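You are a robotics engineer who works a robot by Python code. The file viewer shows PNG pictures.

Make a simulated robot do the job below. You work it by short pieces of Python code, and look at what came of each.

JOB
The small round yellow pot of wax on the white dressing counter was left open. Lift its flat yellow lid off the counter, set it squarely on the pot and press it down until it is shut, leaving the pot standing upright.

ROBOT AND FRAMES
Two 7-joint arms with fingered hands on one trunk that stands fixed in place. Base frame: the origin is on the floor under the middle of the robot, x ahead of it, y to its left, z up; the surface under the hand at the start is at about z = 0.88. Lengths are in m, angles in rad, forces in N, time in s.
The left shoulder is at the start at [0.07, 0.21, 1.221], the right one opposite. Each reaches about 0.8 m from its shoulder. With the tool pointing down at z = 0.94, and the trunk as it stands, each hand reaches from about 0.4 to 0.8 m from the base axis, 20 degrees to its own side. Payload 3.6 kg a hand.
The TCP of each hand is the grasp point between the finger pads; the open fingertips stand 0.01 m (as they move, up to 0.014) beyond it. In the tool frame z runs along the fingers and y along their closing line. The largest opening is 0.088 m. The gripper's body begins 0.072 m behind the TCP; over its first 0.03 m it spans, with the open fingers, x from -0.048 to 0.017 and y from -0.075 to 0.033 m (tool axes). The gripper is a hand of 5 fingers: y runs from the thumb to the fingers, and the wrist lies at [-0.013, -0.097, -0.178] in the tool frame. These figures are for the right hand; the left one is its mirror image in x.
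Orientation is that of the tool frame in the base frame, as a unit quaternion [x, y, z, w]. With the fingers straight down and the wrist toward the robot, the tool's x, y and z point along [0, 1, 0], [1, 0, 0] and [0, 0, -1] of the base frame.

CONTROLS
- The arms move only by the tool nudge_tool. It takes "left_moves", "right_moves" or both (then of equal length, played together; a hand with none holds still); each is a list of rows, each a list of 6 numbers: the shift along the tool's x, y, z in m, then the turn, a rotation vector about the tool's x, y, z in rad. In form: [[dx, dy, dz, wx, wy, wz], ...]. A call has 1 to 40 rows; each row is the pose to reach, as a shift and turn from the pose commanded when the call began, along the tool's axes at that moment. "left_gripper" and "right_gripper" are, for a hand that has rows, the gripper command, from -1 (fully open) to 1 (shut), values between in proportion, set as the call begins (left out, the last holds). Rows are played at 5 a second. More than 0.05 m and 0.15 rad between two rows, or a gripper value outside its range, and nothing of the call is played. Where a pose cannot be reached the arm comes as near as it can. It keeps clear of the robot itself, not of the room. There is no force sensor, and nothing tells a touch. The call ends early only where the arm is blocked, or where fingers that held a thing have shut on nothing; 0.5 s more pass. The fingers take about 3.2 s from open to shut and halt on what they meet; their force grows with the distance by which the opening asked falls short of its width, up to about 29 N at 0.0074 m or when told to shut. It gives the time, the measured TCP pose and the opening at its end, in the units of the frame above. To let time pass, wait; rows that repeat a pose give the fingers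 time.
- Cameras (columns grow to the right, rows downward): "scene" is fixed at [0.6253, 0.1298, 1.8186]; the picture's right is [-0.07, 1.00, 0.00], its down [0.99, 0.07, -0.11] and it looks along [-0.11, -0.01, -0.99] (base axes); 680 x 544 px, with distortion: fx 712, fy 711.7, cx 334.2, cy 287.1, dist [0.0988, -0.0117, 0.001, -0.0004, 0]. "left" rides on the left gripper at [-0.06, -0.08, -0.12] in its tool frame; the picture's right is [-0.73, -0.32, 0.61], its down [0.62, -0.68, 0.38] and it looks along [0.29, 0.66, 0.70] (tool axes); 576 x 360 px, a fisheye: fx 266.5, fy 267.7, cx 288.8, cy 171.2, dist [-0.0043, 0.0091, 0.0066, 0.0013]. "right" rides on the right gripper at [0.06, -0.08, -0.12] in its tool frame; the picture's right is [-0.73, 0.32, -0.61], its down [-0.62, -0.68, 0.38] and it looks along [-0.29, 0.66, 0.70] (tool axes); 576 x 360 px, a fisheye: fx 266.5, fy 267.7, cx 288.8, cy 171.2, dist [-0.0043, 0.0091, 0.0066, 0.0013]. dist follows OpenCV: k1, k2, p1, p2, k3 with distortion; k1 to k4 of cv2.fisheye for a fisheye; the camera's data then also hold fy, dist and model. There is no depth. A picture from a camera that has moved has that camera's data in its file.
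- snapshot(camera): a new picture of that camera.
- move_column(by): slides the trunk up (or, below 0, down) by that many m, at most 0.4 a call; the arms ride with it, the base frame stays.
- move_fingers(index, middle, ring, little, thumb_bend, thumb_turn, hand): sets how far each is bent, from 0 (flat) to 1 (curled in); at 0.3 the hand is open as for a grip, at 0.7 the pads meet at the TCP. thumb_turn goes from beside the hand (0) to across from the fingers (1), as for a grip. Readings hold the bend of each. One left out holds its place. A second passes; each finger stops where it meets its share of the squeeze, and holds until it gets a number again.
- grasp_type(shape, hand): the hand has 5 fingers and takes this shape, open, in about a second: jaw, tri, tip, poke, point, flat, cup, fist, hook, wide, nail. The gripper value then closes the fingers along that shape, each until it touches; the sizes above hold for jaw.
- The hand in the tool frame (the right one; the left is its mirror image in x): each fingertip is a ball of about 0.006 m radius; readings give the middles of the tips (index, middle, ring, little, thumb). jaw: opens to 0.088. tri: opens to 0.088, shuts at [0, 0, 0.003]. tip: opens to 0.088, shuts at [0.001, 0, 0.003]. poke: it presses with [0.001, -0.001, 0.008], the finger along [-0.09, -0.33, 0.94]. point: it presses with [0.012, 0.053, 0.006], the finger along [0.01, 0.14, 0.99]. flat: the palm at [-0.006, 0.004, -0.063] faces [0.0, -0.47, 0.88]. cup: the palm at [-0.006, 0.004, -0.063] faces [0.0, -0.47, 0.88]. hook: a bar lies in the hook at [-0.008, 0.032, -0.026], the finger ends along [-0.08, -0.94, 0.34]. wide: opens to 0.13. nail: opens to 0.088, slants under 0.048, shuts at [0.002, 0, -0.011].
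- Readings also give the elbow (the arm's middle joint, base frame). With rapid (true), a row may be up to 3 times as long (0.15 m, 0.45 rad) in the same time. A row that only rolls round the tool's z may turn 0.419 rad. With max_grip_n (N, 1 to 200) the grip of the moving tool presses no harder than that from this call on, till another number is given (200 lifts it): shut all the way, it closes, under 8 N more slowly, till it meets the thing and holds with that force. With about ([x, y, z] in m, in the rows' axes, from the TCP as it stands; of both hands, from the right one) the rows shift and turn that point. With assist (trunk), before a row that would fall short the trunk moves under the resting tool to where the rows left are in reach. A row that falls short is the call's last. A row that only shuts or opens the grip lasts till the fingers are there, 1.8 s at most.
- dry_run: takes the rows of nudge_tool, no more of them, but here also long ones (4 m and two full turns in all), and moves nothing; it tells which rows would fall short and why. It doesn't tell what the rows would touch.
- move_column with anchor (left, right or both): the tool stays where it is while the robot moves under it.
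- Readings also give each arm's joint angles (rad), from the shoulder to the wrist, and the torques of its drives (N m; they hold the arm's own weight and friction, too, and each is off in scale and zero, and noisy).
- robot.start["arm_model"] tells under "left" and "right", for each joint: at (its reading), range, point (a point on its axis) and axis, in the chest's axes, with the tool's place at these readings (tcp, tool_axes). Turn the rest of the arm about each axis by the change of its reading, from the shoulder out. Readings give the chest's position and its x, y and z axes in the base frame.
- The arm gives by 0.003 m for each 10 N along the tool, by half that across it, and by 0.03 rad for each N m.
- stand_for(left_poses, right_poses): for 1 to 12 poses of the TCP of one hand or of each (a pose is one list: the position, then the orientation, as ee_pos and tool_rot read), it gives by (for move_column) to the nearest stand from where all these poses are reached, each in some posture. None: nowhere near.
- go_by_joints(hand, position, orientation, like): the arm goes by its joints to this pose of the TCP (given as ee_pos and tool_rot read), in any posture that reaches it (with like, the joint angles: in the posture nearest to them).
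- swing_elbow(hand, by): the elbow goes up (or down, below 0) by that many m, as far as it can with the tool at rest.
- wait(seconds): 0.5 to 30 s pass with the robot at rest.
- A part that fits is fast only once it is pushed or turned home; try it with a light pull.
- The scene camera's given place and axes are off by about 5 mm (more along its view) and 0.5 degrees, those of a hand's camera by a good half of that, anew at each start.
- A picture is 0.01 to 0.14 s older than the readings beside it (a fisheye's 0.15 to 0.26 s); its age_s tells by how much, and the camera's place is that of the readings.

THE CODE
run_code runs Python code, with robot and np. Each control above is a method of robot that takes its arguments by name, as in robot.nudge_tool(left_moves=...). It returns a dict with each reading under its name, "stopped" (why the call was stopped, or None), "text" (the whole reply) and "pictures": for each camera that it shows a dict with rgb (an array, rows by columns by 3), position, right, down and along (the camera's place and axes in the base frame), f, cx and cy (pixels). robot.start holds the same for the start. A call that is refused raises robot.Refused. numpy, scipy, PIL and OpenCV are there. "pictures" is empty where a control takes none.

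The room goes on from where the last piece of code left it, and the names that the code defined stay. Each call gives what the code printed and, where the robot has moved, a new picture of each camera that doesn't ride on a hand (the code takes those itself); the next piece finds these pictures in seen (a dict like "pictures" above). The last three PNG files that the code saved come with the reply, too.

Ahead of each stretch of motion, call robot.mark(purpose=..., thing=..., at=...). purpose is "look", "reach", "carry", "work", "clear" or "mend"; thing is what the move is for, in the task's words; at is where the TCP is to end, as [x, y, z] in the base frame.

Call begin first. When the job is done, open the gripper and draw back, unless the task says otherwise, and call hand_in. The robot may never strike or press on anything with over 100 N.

Request:
begin()

```text
The code runs in /workdir/runs/start0.
time_s: 0.0
left_ee_pos: [0.4814, 0.3302, 1.1967]
left_tool_rot: [0.707, 0.707, 0.0, 0.0]
left_grip_width: 0.0875
left_shape: jaw
left_bend: [0.3, 0.3, 0.3, 0.3, 0.3, 0.97]
left_fingertips: [[-0.005, 0.0484, 0.0032], [0.0089, 0.0498, 0.003], [0.0236, 0.0494, 0.0008], [0.0361, 0.0485, -0.0163], [0.0, -0.0505, 0.0008]]
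left_joint angles: [-0.209, 2.014, 0.473, 2.0, 1.67, -1.066, 0.686]
left_joint torques: [7.0, 8.38, 5.29, -2.64, -0.27, 0.32, -0.05]
left_elbow: [0.124, 0.4811, 1.356]
right_ee_pos: [0.5086, -0.1367, 1.1438]
right_tool_rot: [0.707, 0.707, -0.001, -0.001]
right_grip_width: 0.0877
right_shape: jaw
right_bend: [0.3, 0.3, 0.3, 0.3, 0.3, 0.97]
right_fingertips: [[0.0052, 0.0492, 0.0018], [-0.0097, 0.0506, 0.0032], [-0.0227, 0.0496, -0.0001], [-0.0356, 0.0484, -0.0159], [-0.0001, -0.0499, 0.0011]]
right_joint angles: [1.923, 0.822, -1.646, 2.059, -1.887, 1.412, -1.873]
right_joint torques: [10.97, -1.1, 5.75, -1.71, -0.52, -0.25, -0.03]
right_elbow: [0.2883, -0.4146, 1.2985]
trunk travel left (down, up): [-0.757, 0.183]
chest position: [0.0032, 0.0006, 1.2209]
chest axes: [[1.0, 0.0, -0.0024], [0.0, 1.0, -0.0006], [0.0024, 0.0006, 1.0]]
at 0 s; pictures: scene
```

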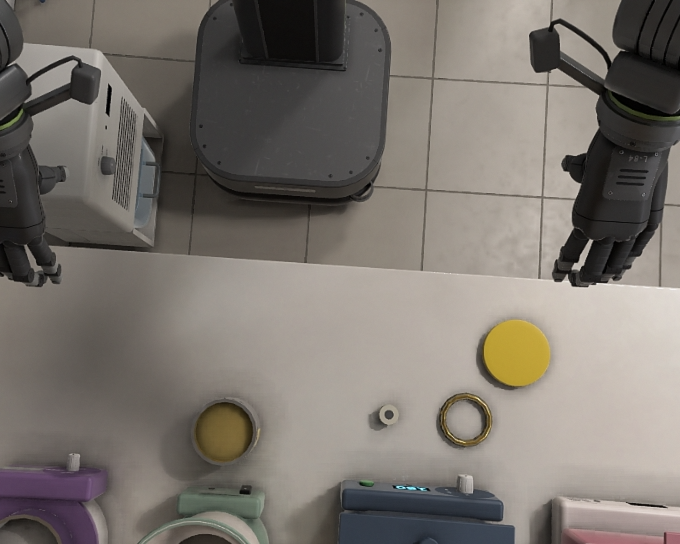

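```python
import cv2, PIL.Image as I, json
print(robot.start.keys())
print(robot.start['arm_model'])
P={}
for c in ['scene','left','right']:
    r=robot.snapshot(camera=c)
    p=r['pictures'][c]; P[c]=p
    print(c,{k:v for k,v in p.items() if k!='rgb'})
im=I.fromarray(P['scene']['rgb']).crop((150,280,600,544)).resize((1800,1056),I.LANCZOS); im.save('s.png')
I.fromarray(P['left']['rgb']).resize((1152,720),I.LANCZOS).save('l.png')
I.fromarray(P['right']['rgb']).resize((1152,720),I.LANCZOS).save('r.png')
```

```text
dict_keys(['stopped', 'text', 'time_s', 'left_ee_pos', 'left_tool_rot', 'left_grip_width', 'left_shape', 'left_bend', 'left_fingertips', 'left_joint angles', 'left_joint torques', 'left_elbow', 'right_ee_pos', 'right_tool_rot', 'right_grip_width', 'right_shape', 'right_bend', 'right_fingertips', 'right_joint angles', 'right_joint torques', 'right_elbow', 'trunk travel left (down, up)', 'chest position', 'chest axes', 'pictures', 'arm_model'])
{'left': {'at': [-0.20996, 2.01498, 0.47316, 1.99962, 1.6708, -1.06587, 0.68557], 'range': [[-1.15192, 2.96706], [-0.40143, 2.56563], [-2.56563, 2.56563], [0.03491, 2.51327], [-2.86234, 2.86234], [-1.41372, 1.41372], [-3.00197, 3.00197]], 'point': [[0.0671, 0.1417, 0.0004], [0.0671, 0.2096, 0.0004], [0.0752, 0.2927, 0.0392], [0.1221, 0.4808, 0.1359], [0.2136, 0.4508, 0.152], [0.3784, 0.3412, 0.1568], [0.4117, 0.3412, 0.113]], 'axis': [[0.0, -1.0, -0.0006], [0.9785, 0.0001, -0.2061], [-0.0885, -0.9027, -0.421], [0.2802, 0.383, -0.8802], [-0.8325, 0.5535, -0.0242], [-0.5035, -0.7741, -0.3837], [-0.605, -0.0011, 0.7962]], 'slides': [False, False, False, False, False, False, False], 'tcp': [0.476, 0.3288, -0.0207], 'tool_axes': [[-0.0008, 1.0, 0.0008], [1.0, 0.0008, 0.004], [0.004, 0.0009, -1.0]]}, 'right': {'at': [1.92405, 0.8224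, -1.64567, 2.05914, -1.88688, 1.41232, -1.87187], 'range': [[-1.15192, 2.96706], [-0.40143, 2.56563], [-2.56563, 2.56563], [0.03491, 2.51327], [-2.86234, 2.86234], [-1.41372, 1.41372], [-3.00197, 3.00197]], 'point': [[0.0671, -0.1431, 0.0002], [0.0671, -0.211, 0.0002], [0.1258, -0.2784, 0.022], [0.2835, -0.4161, 0.0781], [0.3402, -0.3378, 0.0916], [0.4053, -0.151, 0.1019], [0.4386, -0.151, 0.0581]], 'axis': [[0.0, -1.0, -0.0006], [0.3482, 0.0005, -0.9374], [0.6379, -0.7329, 0.2365], [-0.2958, 0.0504, 0.9539], [0.3286, 0.943, 0.0521], [-0.7605, 0.2969, -0.5775], [0.6049, 0.0005, -0.7963]], 'slides': [False, False, False, False, False, False, False], 'tcp': [0.5028, -0.1383, -0.0755], 'tool_axes': [[0.0, 1.0, 0.0006], [1.0, 0.0, 0.0038], [0.0038, 0.0006, -1.0]]}}
scene {'position': array([0.6253, 0.1298, 1.8186]), 'right': array([-0.0685,  0.9977,  0.    ]), 'down': array([ 0.9914,  0.068 , -0.1119]), 'along': array([-0.1116, -0.0077, -0.9937]), 'f': 712.0, 'cx': 334.2, 'cy': 287.1, 'fy': 711.7, 'dist': array([ 0.0988, -0.0117,  0.001 , -0.0004,  0.    ]), 'model': 'radial', 'age_s': 0.033}
left {'position': array([0.403 , 0.2709, 1.3164]), 'right': array([-0.3236, -0.7265, -0.6062]), 'down': array([-0.6819,  0.6232, -0.3829]), 'along': array([ 0.6559,  0.2895, -0.6971]), 'f': 266.5, 'cx': 288.8, 'cy': 171.2, 'fy': 267.7, 'dist': array([-0.0043,  0.0091,  0.0066,  0.0013]), 'model': 'fisheye', 'age_s': 0.228}
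right {'position': array([ 0.4283, -0.0776,  1.2629]), 'right': array([ 0.3228, -0.7259,  0.6073]), 'down': array([-0.6824, -0.6231, -0.382 ]), 'along': array([ 0.6557, -0.2912, -0.6966]), 'f': 266.5, 'cx': 288.8, 'cy': 171.2, 'fy': 267.7, 'dist': array([-0.0043,  0.0091,  0.0066,  0.0013]), 'model': 'fisheye', 'age_s': 0.249}
at 0 s; pictures: s.png, l.png, r.png
```

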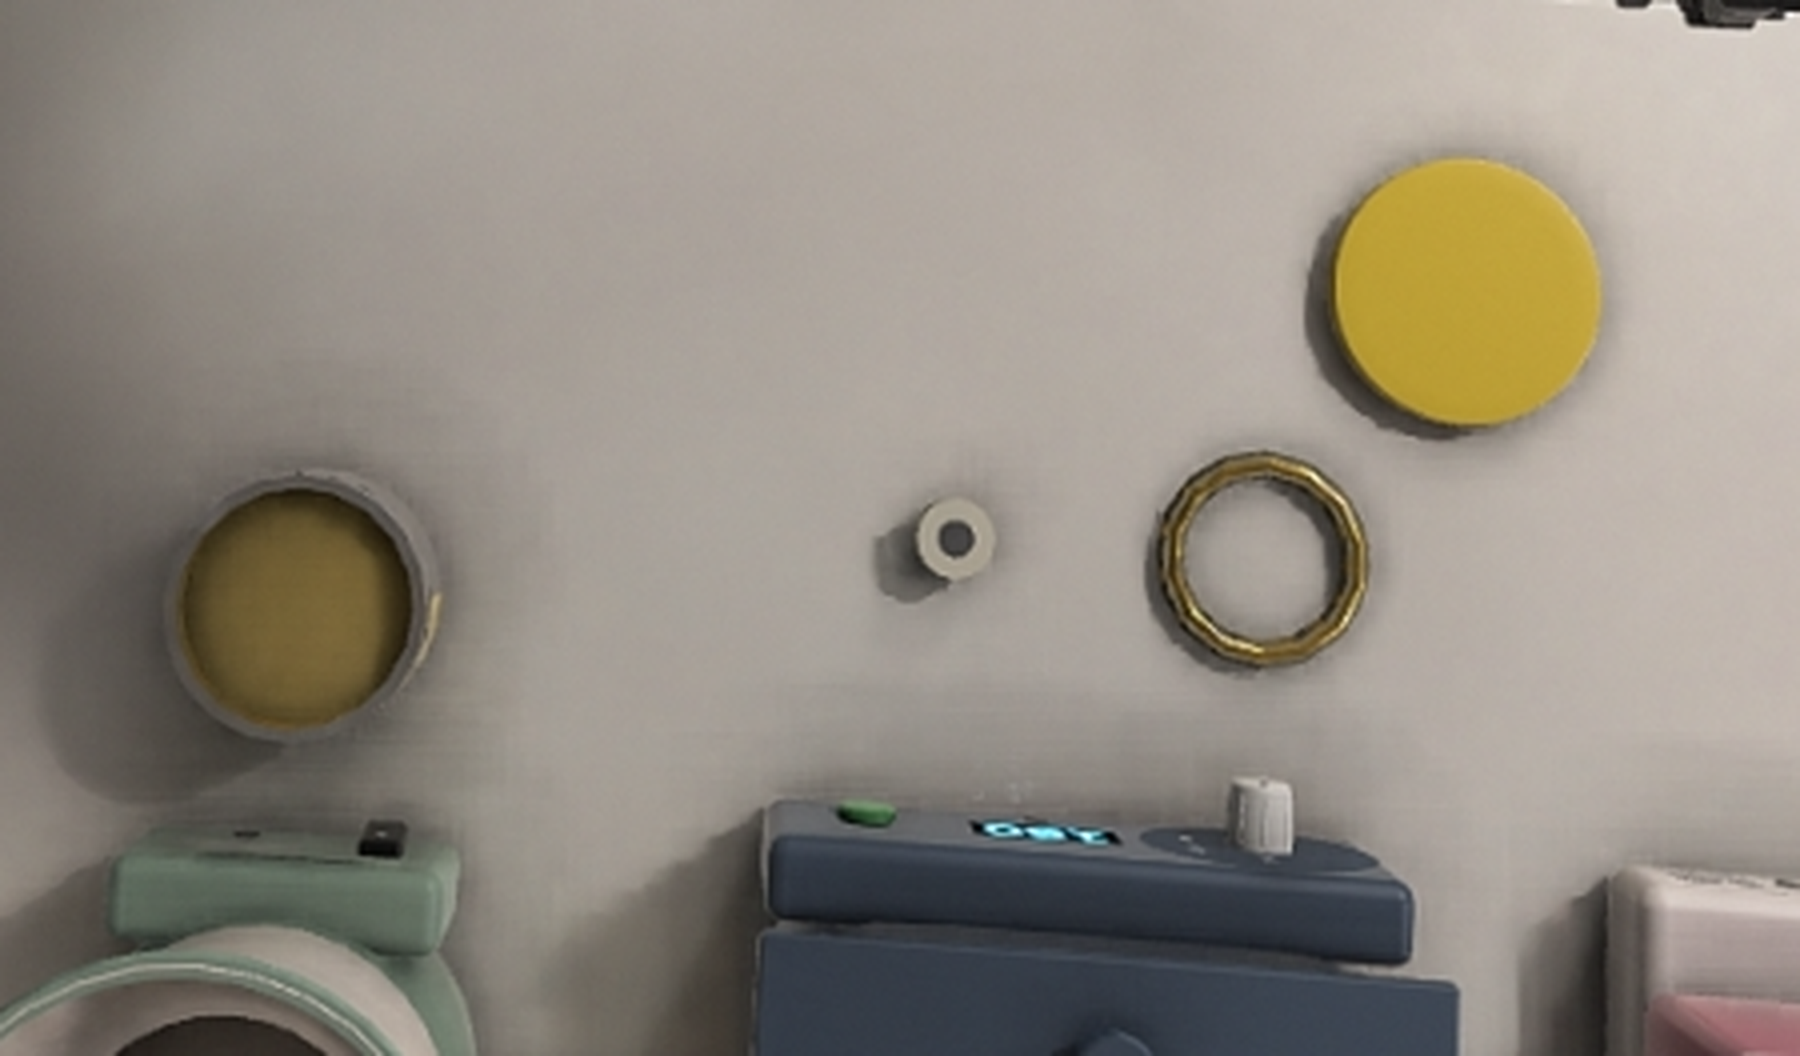

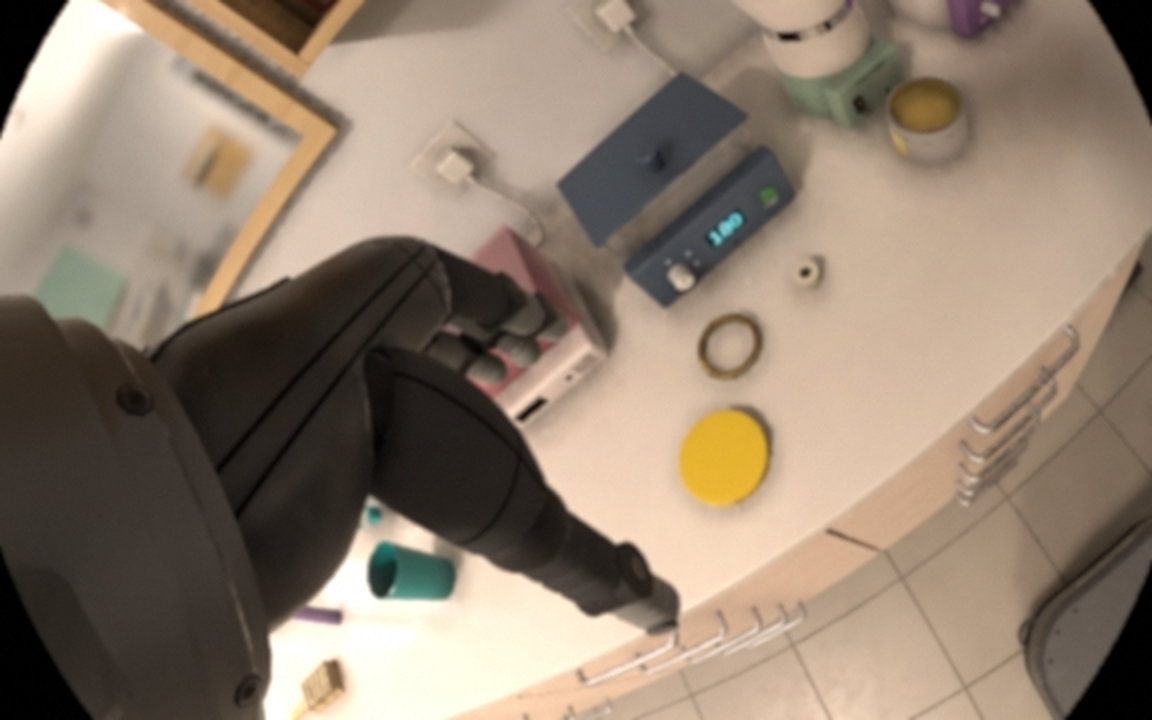

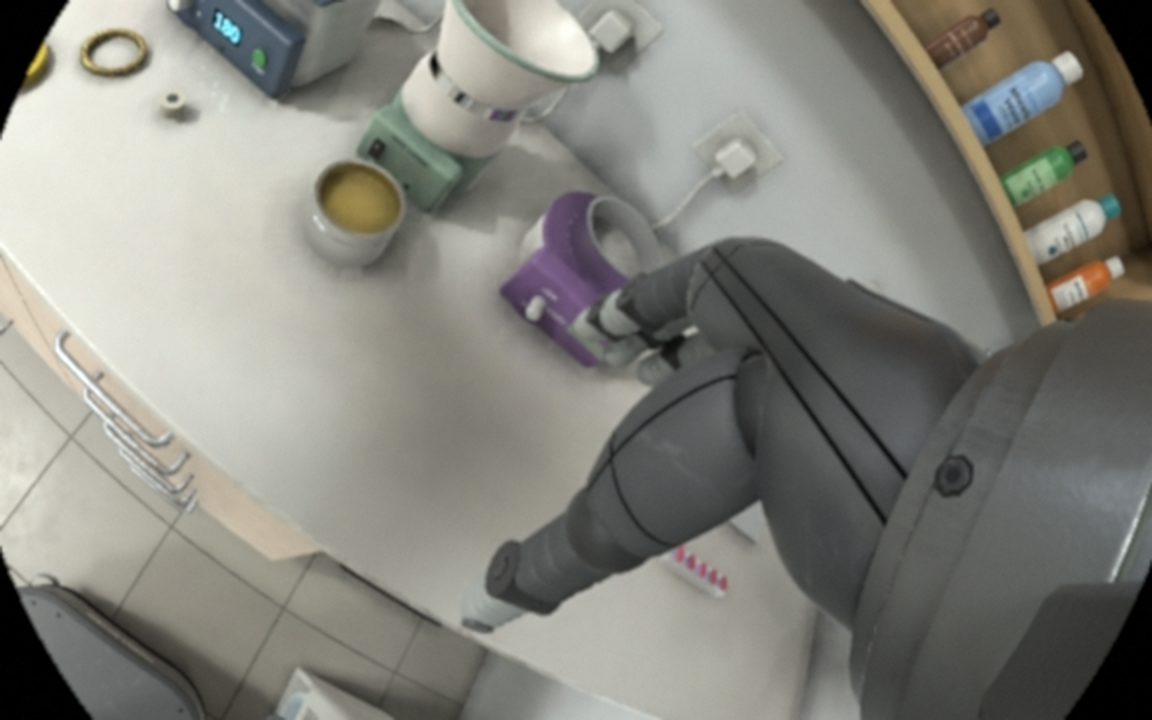

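```python
from scipy.spatial.transform import Rotation as Rot
from scipy.optimize import least_squares
def Kmat(p): return np.array([[p['f'],0,p['cx']],[0,p['fy'],p['cy']],[0,0,1.]])
def camR(p):
    M=np.array([p['right'],p['down'],p['along']]).T
    u,s,v=np.linalg.svd(M); return u@v
def ray(p,uv):
    uv=np.asarray(uv,float).reshape(-1,1,2)
    if p['model']=='fisheye': n=cv2.fisheye.undistortPoints(uv,Kmat(p),np.array(p['dist']))
    else: n=cv2.undistortPoints(uv,Kmat(p),np.array(p['dist']))
    n=n.reshape(-1,2); d=np.c_[n,np.ones(len(n))]@camR(p).T
    return d/np.linalg.norm(d,axis=1)[:,None]
def proj(p,X):
    X=np.asarray(X,float).reshape(-1,3); c=((X-p['position'])@camR(p)).reshape(-1,1,3)
    if p['model']=='fisheye': u,_=cv2.fisheye.projectPoints(c,np.zeros(3),np.zeros(3),Kmat(p),np.array(p['dist']))
    else: u,_=cv2.projectPoints(c,np.zeros(3),np.zeros(3),Kmat(p),np.array(p['dist']))
    return u.reshape(-1,2)
def onz(p,uv,z):
    d=ray(p,uv); t=(z-p['position'][2])/d[:,2]; return p['position']+d*t[:,None]
def tri(obs):
    A=np.zeros((3,3));b=np.zeros(3)
    for p,uv in obs:
        d=ray(p,uv)[0]; M=np.eye(3)-np.outer(d,d); A+=M; b+=M@p['position']
    X=np.linalg.solve(A,b)
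    return X,[np.round(proj(p,X)[0]-uv,1) for p,uv in obs]
np.set_printoptions(precision=4,suppress=True)
S,L,R=P['scene'],P['left'],P['right']
def sc(u,v): return (150+(u+.5)/4-.5,280+(v+.5)/4-.5)
def h(u,v): return ((u+.5)/2-.5,(v+.5)/2-.5)
print('lid',tri([(S,sc(1468,291)),(L,h(724,457))]))
print('ring',tri([(S,sc(1264,558)),(L,h(730,346)),(R,h(113,53))]))
print('spool',tri([(S,sc(955,538)),(L,h(806,271)),(R,h(174,100))]))
print('pot',tri([(S,sc(294,610)),(L,h(924,105)),(R,h(359,198))]))
def crop(p,box,s,name):
    im=I.fromarray(p['rgb']).crop(box); im=im.resize((im.width*s,im.height*s),I.BICUBIC); 
    if name: im.save(name)
    return im
crop(S,(180,385,275,480),10,'s.png');crop(L,(425,20,505,100),12,'l.png');crop(R,(135,65,220,150),12,'r.png')
```

```text
lid (array([0.5892, 0.3678, 0.8837]), [array([2.4, 0.2]), array([ 1.5, -0.8])])
ring (array([0.6784, 0.3072, 0.8837]), [array([ 3.4, -0.3]), array([ 1.2, -1.3]), array([0.4, 0.5])])
spool (array([0.6795, 0.2067, 0.8956]), [array([3.1, 0.3]), array([ 1.4, -0.9]), array([0.4, 0.3])])
pot (array([0.712 , 0.0048, 0.9244]), [array([ 4.7, -0.5]), array([ 0.8, -0.5]), array([2.4, 0.8])])
at 0 s; pictures: s.png, l.png, r.png
```

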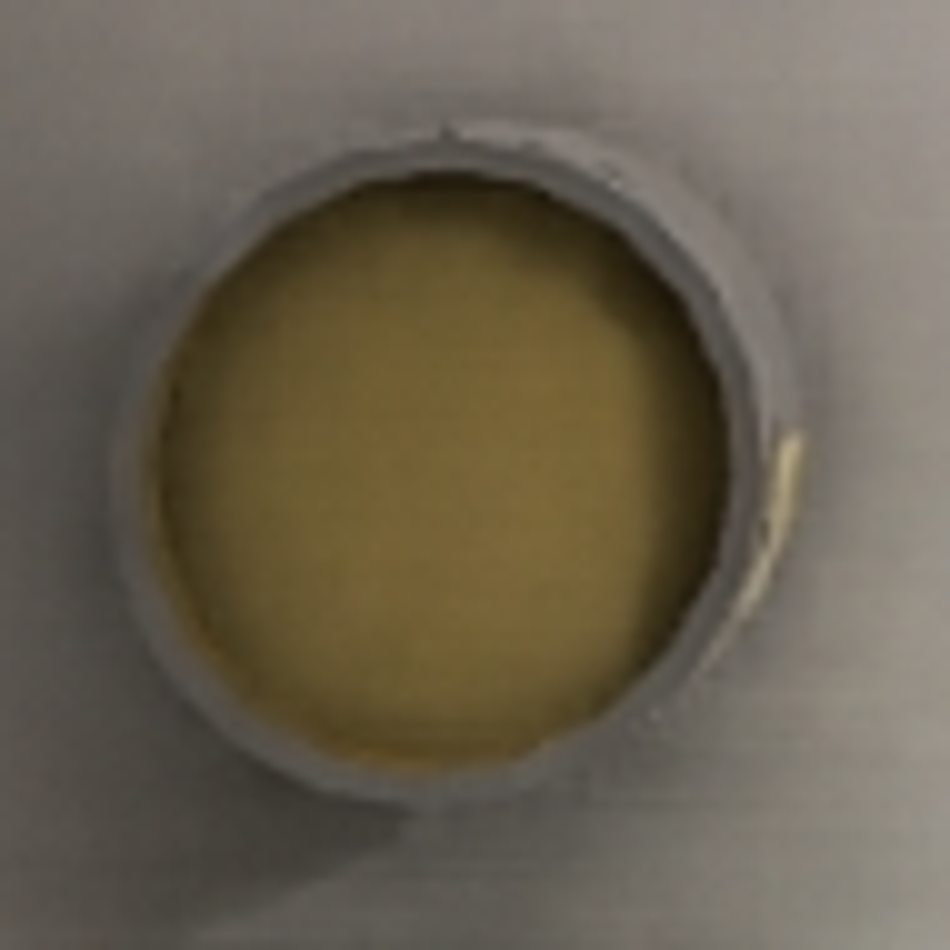

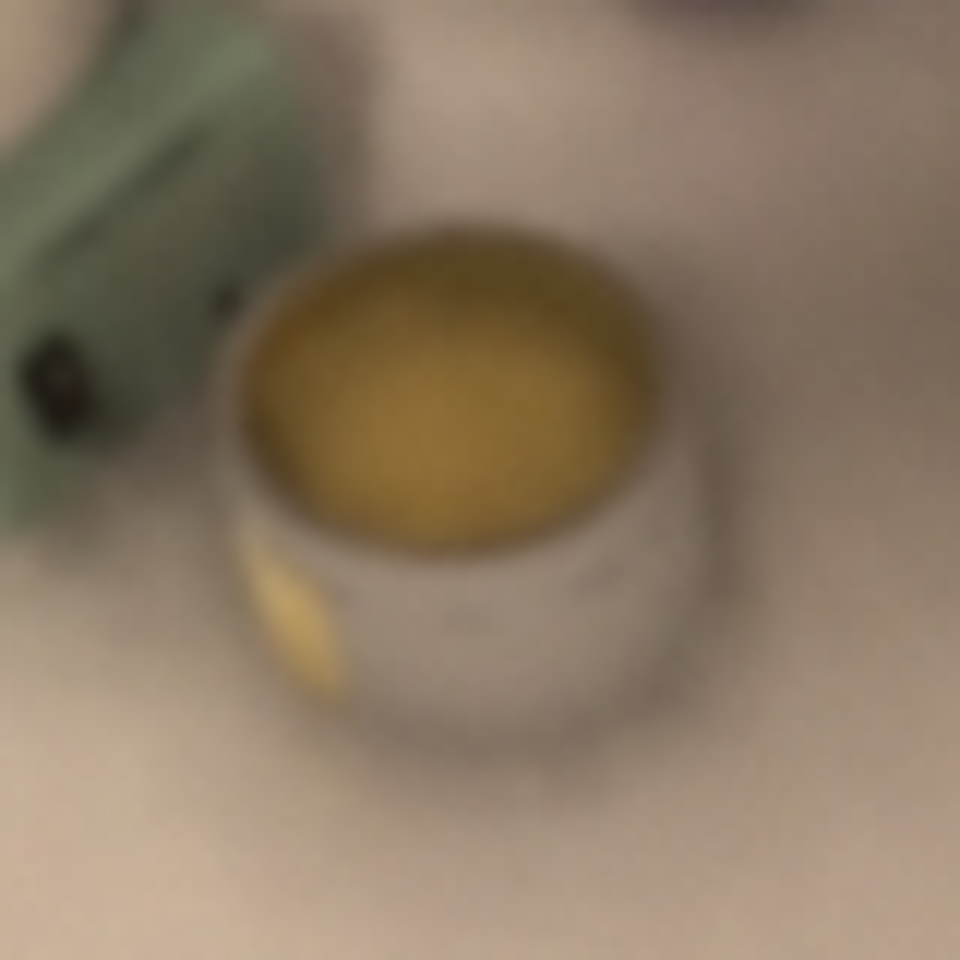

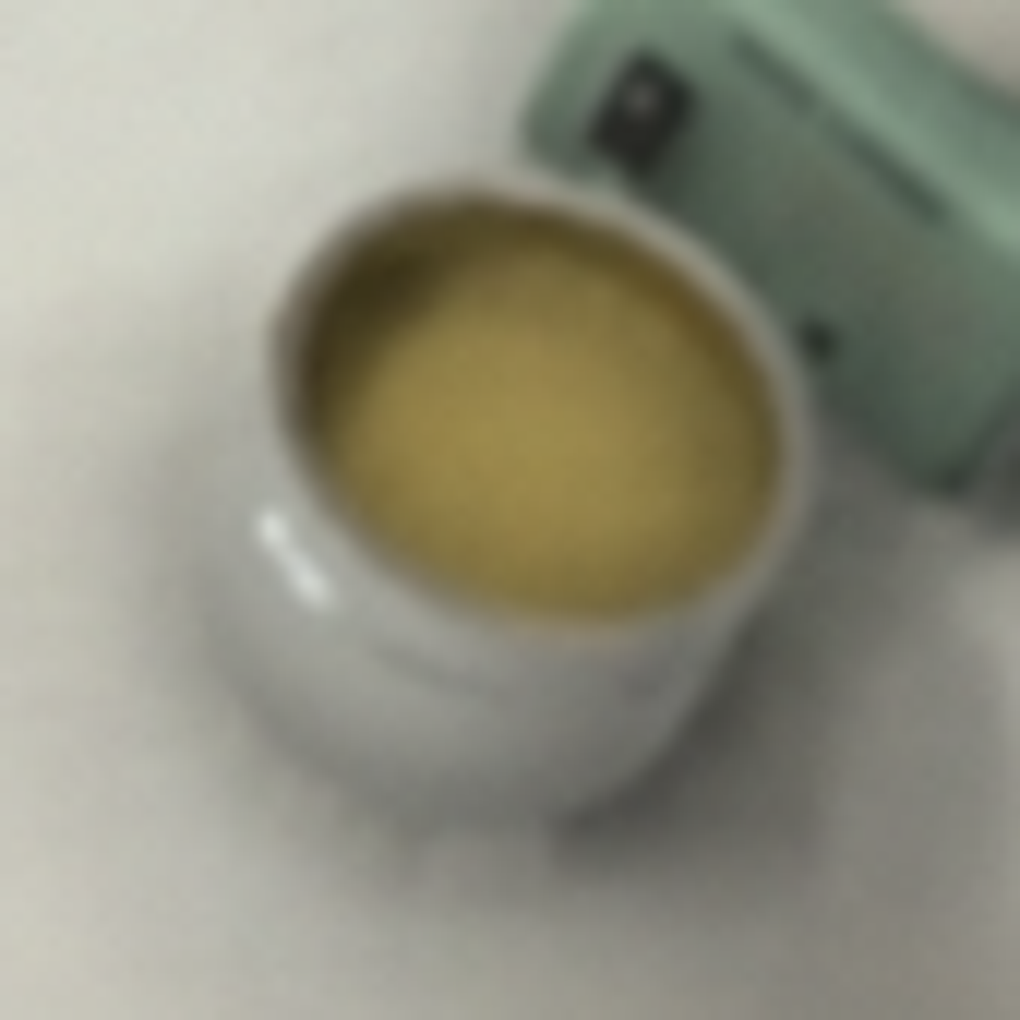

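```python
from scipy import ndimage as ndi
def avg(cam,n=8):
    ps=[robot.snapshot(camera=cam)['pictures'][cam] for _ in range(n)]
    p=dict(ps[-1]); p['f32']=np.mean([q['rgb'].astype(float) for q in ps],0); p['rgb']=np.clip(p['f32']+.5,0,255).astype(np.uint8); return p
S,L,R=avg('scene'),avg('left'),avg('right')
S0,L0,R0=S,L,R
print(np.abs(S['f32']-P['scene']['rgb']).mean())
def yel(p):
    a=p['rgb'].astype(float); return (a[...,0]+a[...,1])/2-a[...,2]
def edges(img,c,r0,r1,n=90,sign=-1,angs=None,sm=0.7):
    g=ndi.gaussian_filter(img,sm); out=[]
    for a in (np.linspace(0,2*np.pi,n,endpoint=False) if angs is None else angs):
        r=np.arange(r0,r1,0.1); u=c[0]+r*np.cos(a); v=c[1]+r*np.sin(a)
        f=ndi.map_coordinates(g,[v,u],order=3); d=np.gradient(f)*sign; i=np.argmax(d); out.append((u[i],v[i]))
    return np.array(out)
def fitc(X):
    f=lambda q: np.hypot(X[:,0]-q[0],X[:,1]-q[1])-q[2]
    s=least_squares(f,[X[:,0].mean(),X[:,1].mean(),0.04],loss='soft_l1',f_scale=0.0005); return s.x,np.std(s.fun)
eL={'S':(S,edges(yel(S),sc(1468,291),25,42)),'L':(L,edges(yel(L),h(724,457),14,32))}
eP={'S':(S,edges(yel(S),sc(294,610),26,34)),'L':(L,edges(yel(L),h(924,105),10,24)),'R':(R,edges(yel(R),h(359,198),14,26))}
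for nm,e,zs in (('lid',eL,[.88,.89,.90]),('pot',eP,[.915,.925,.935])):
    for z in zs:
        print(nm,z,[(k,)+fitc(onz(p,uv,z)) for k,(p,uv) in e.items()])
crop(S,(470,305,565,400),10,'s.png');crop(L,(325,190,405,270),12,'l.png');crop(R,(0,0,110,75),10,'r.png')
```

```text
0.6458672370602653
lid 0.88 [('S', array([0.5888, 0.3651, 0.043 ]), np.float64(0.0001287617240305608)), ('L', array([0.5929, 0.3735, 0.0436]), np.float64(0.0003262842751390176))]
lid 0.89 [('S', array([0.5892, 0.3625, 0.0425]), np.float64(0.00012738860418895243)), ('L', array([0.5886, 0.3712, 0.0426]), np.float64(0.00031876548496517955))]
lid 0.9 [('S', array([0.5896, 0.36  , 0.0421]), np.float64(0.00012601553902098658)), ('L', array([0.5842, 0.3688, 0.0416]), np.float64(0.0003112489228235886))]
pot 0.915 [('S', array([ 0.7134, -0.0027,  0.036 ]), np.float64(0.00022609459844243377)), ('L', array([ 0.7212, -0.001 ,  0.0357]), np.float64(0.003504990756047635)), ('R', array([0.7199, 0.0106, 0.036 ]), np.float64(0.0028048899905372174))]
pot 0.925 [('S', array([ 0.7124, -0.0012,  0.0356]), np.float64(0.00022358690872847757)), ('L', array([0.7133, 0.0057, 0.0348]), np.float64(0.003417692636776117)), ('R', array([0.7115, 0.008 , 0.035 ]), np.float64(0.0027230628990584397))]
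pot 0.935 [('S', array([0.7114, 0.0003, 0.0352]), np.float64(0.00022107939700582186)), ('L', array([0.7054, 0.0125, 0.0339]), np.float64(0.00333039468114872)), ('R', array([0.7031, 0.0055, 0.034 ]), np.float64(0.0026412348561467972))]
at 0 s; pictures: s.png, l.png, r.png
```

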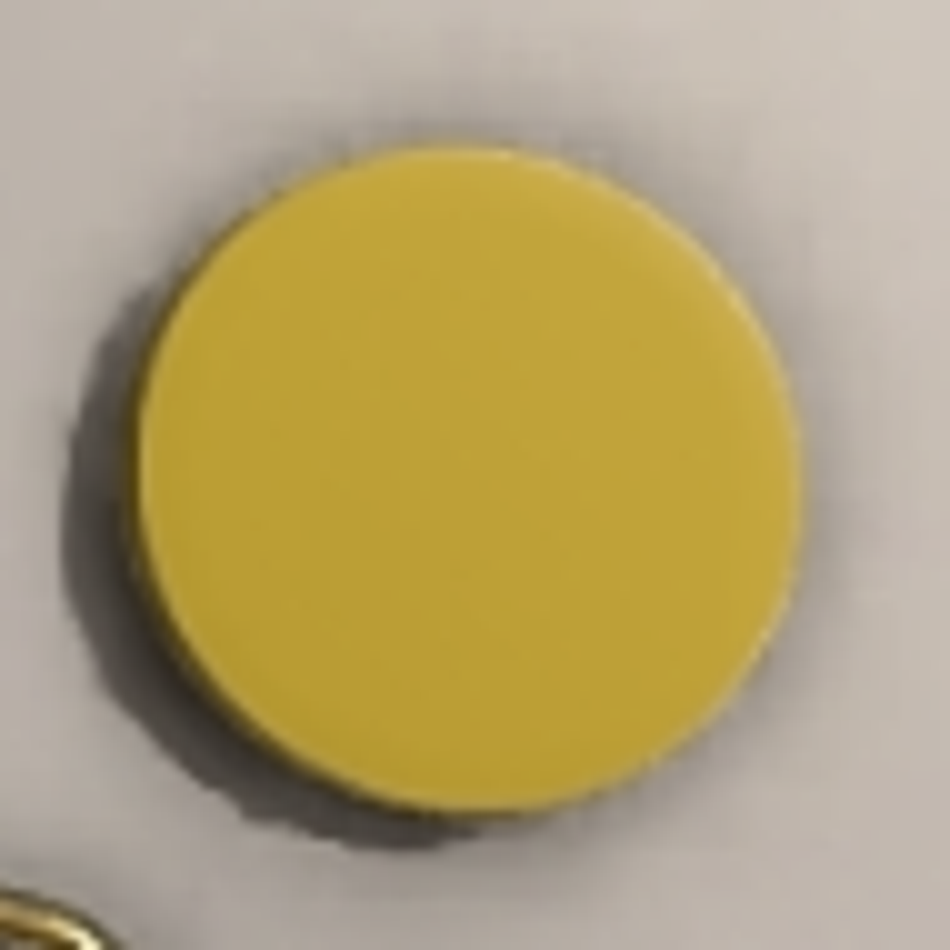

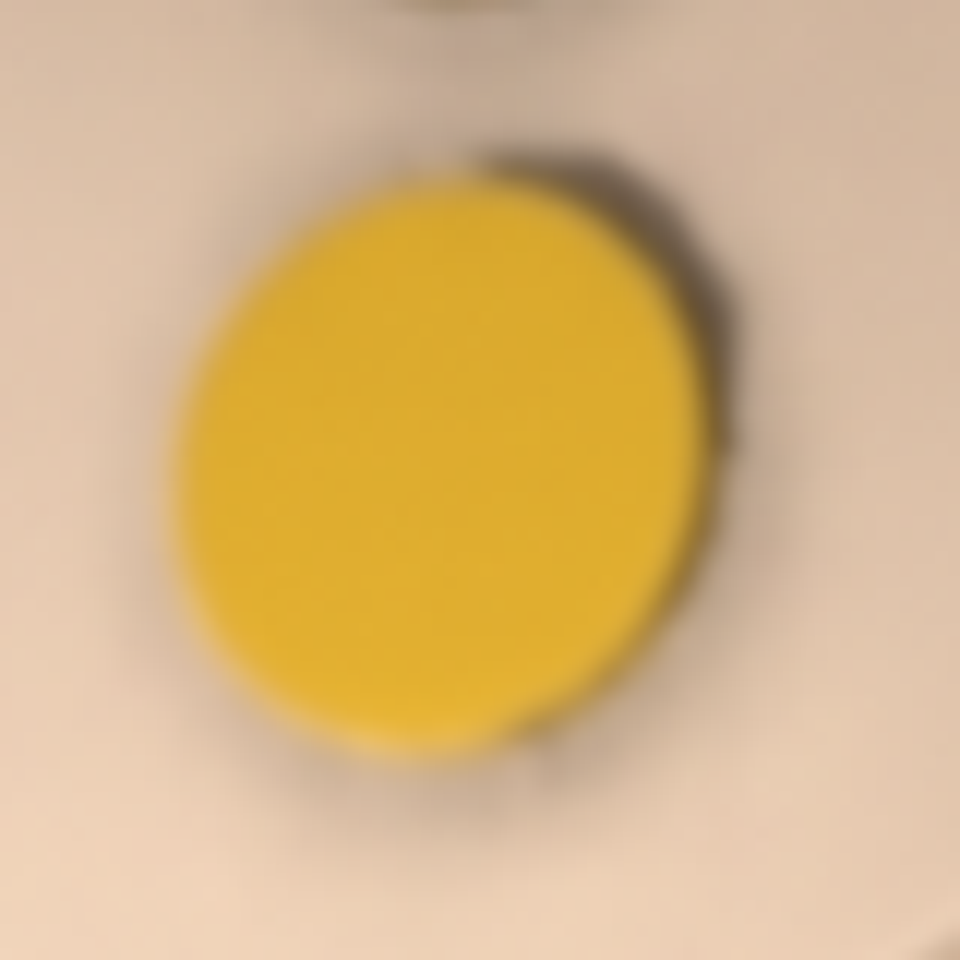

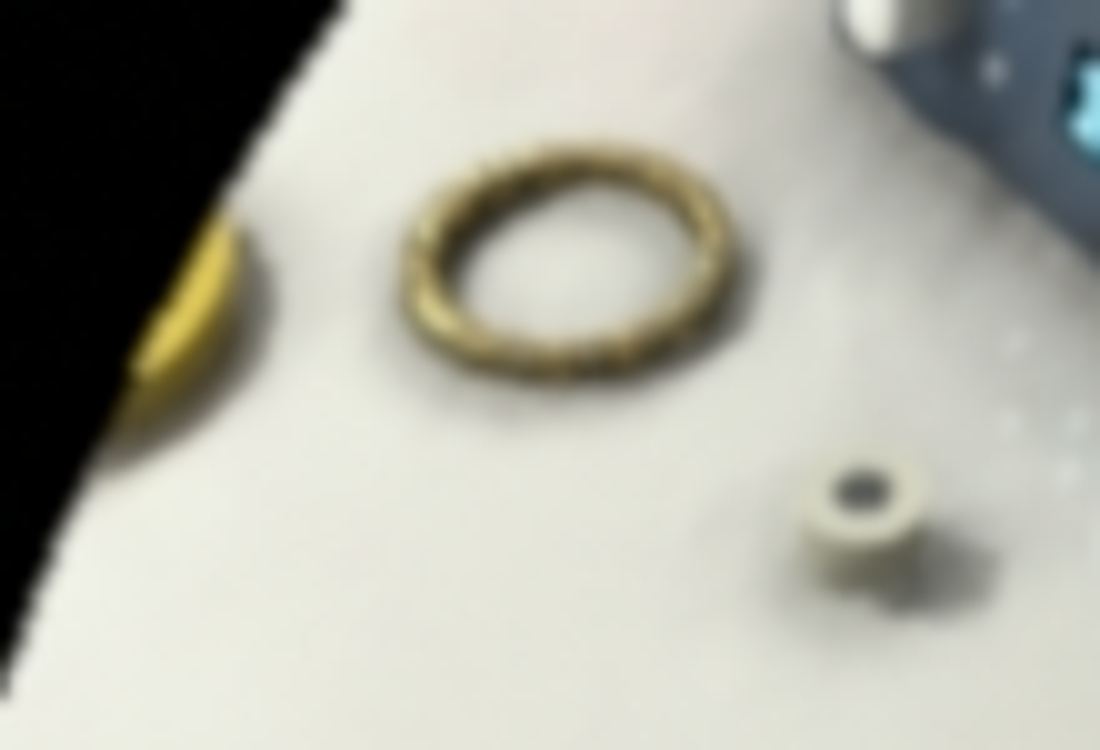

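```python
crop(S,(120,460,300,544),8,'s.png');crop(R,(160,0,320,120),8,'r.png');crop(L,(350,0,500,100),8,'l.png')
def Ryaw(deg): return Rot.from_euler('z',deg,degrees=True)*Rot.from_matrix(np.array([[0,1,0],[1,0,0],[0,0,-1.]]))
def rel(p0,R0_,p1,R1):
    return list(R0_.inv().apply(np.array(p1)-p0))+list((R0_.inv()*R1).as_rotvec())
p0=np.array(robot.start['left_ee_pos']);Q0=Rot.from_quat(robot.start['left_tool_rot'])
for ya,yb in [(15,0),(15,-10),(15,-20),(15,-30),(15,-45),(30,10)]:
    rows=[rel(p0,Q0,*a) for a in [((.589,.365,.96),Ryaw(ya)),((.589,.365,.89),Ryaw(ya)),((.589,.365,.97),Ryaw(ya)),((.712,.0,.97),Ryaw(yb)),((.712,.0,.92),Ryaw(yb))]]
    print(ya,yb,robot.dry_run(left_moves=rows)['text'])
```

```text
15 0 left hand would fall short: row 4, 5 (row 4: joint 1, 2 at its end (1 is at the shoulder); short by 0.249 m and 0.157 rad; another posture of the arm reaches the last pose; with assist the robot looks for a place from which the rows are in reach)
left fingertips at the last pose, as now bent (base frame): [[0.76, -0.005, 0.919], [0.761, 0.009, 0.918], [0.761, 0.023, 0.921], [0.759, 0.036, 0.937], [0.661, 0.0, 0.92]]
15 -10 left hand would fall short: row 4, 5 (row 4: joint 1, 2 at its end (1 is at the shoulder); short by 0.244 m and 0.279 rad; another posture of the arm reaches the last pose; with assist the robot looks for a place from which the rows are in reach)
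left fingertips at the last pose, as now bent (base frame): [[0.759, -0.014, 0.919], [0.762, 0.0, 0.918], [0.765, 0.014, 0.921], [0.765, 0.027, 0.937], [0.662, 0.008, 0.92]]
15 -20 left hand would fall short: row 4, 5 (row 4: joint 1, 2 at its end (1 is at the shoulder); short by 0.242 m and 0.384 rad; another posture of the arm reaches the last pose; with assist the robot looks for a place from which the rows are in reach)
left fingertips at the last pose, as now bent (base frame): [[0.756, -0.022, 0.919], [0.761, -0.009, 0.918], [0.766, 0.004, 0.921], [0.769, 0.017, 0.937], [0.664, 0.017, 0.92]]
15 -30 left hand would fall short: row 4, 5 (row 4: joint 1, 2 at its end (1 is at the shoulder); short by 0.238 m and 0.471 rad; another posture of the arm reaches the last pose; with assist the robot looks for a place from which the rows are in reach)
left fingertips at the last pose, as now bent (base frame): [[0.751, -0.029, 0.919], [0.759, -0.018, 0.918], [0.766, -0.005, 0.921], [0.771, 0.007, 0.937], [0.668, 0.025, 0.92]]
15 -45 left hand would fall short: row 4, 5 (row 4: joint 1, 2 at its end (1 is at the shoulder); short by 0.234 m and 0.628 rad; the last pose is in reach with the trunk moved by -0.05 m; with assist the robot looks for a place from which the rows are in reach)
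left fingertips at the last pose, as now bent (base frame): [[0.742, -0.039, 0.919], [0.753, -0.029, 0.918], [0.763, -0.02, 0.921], [0.771, -0.009, 0.937], [0.676, 0.035, 0.92]]
30 10 left hand would fall short: row 4, 5 (row 4: joint 1, 2 at its end (1 is at the shoulder); short by 0.27 m and 0.227 rad; another posture of the arm reaches the last pose; with assist the robot looks for a place from which the rows are in reach)
left fingertips at the last pose, as now bent (base frame): [[0.76, 0.003, 0.919], [0.759, 0.017, 0.918], [0.757, 0.031, 0.921], [0.752, 0.043, 0.937], [0.662, -0.009, 0.92]]
at 0 s; pictures: scene, s.png, r.png, l.png
```

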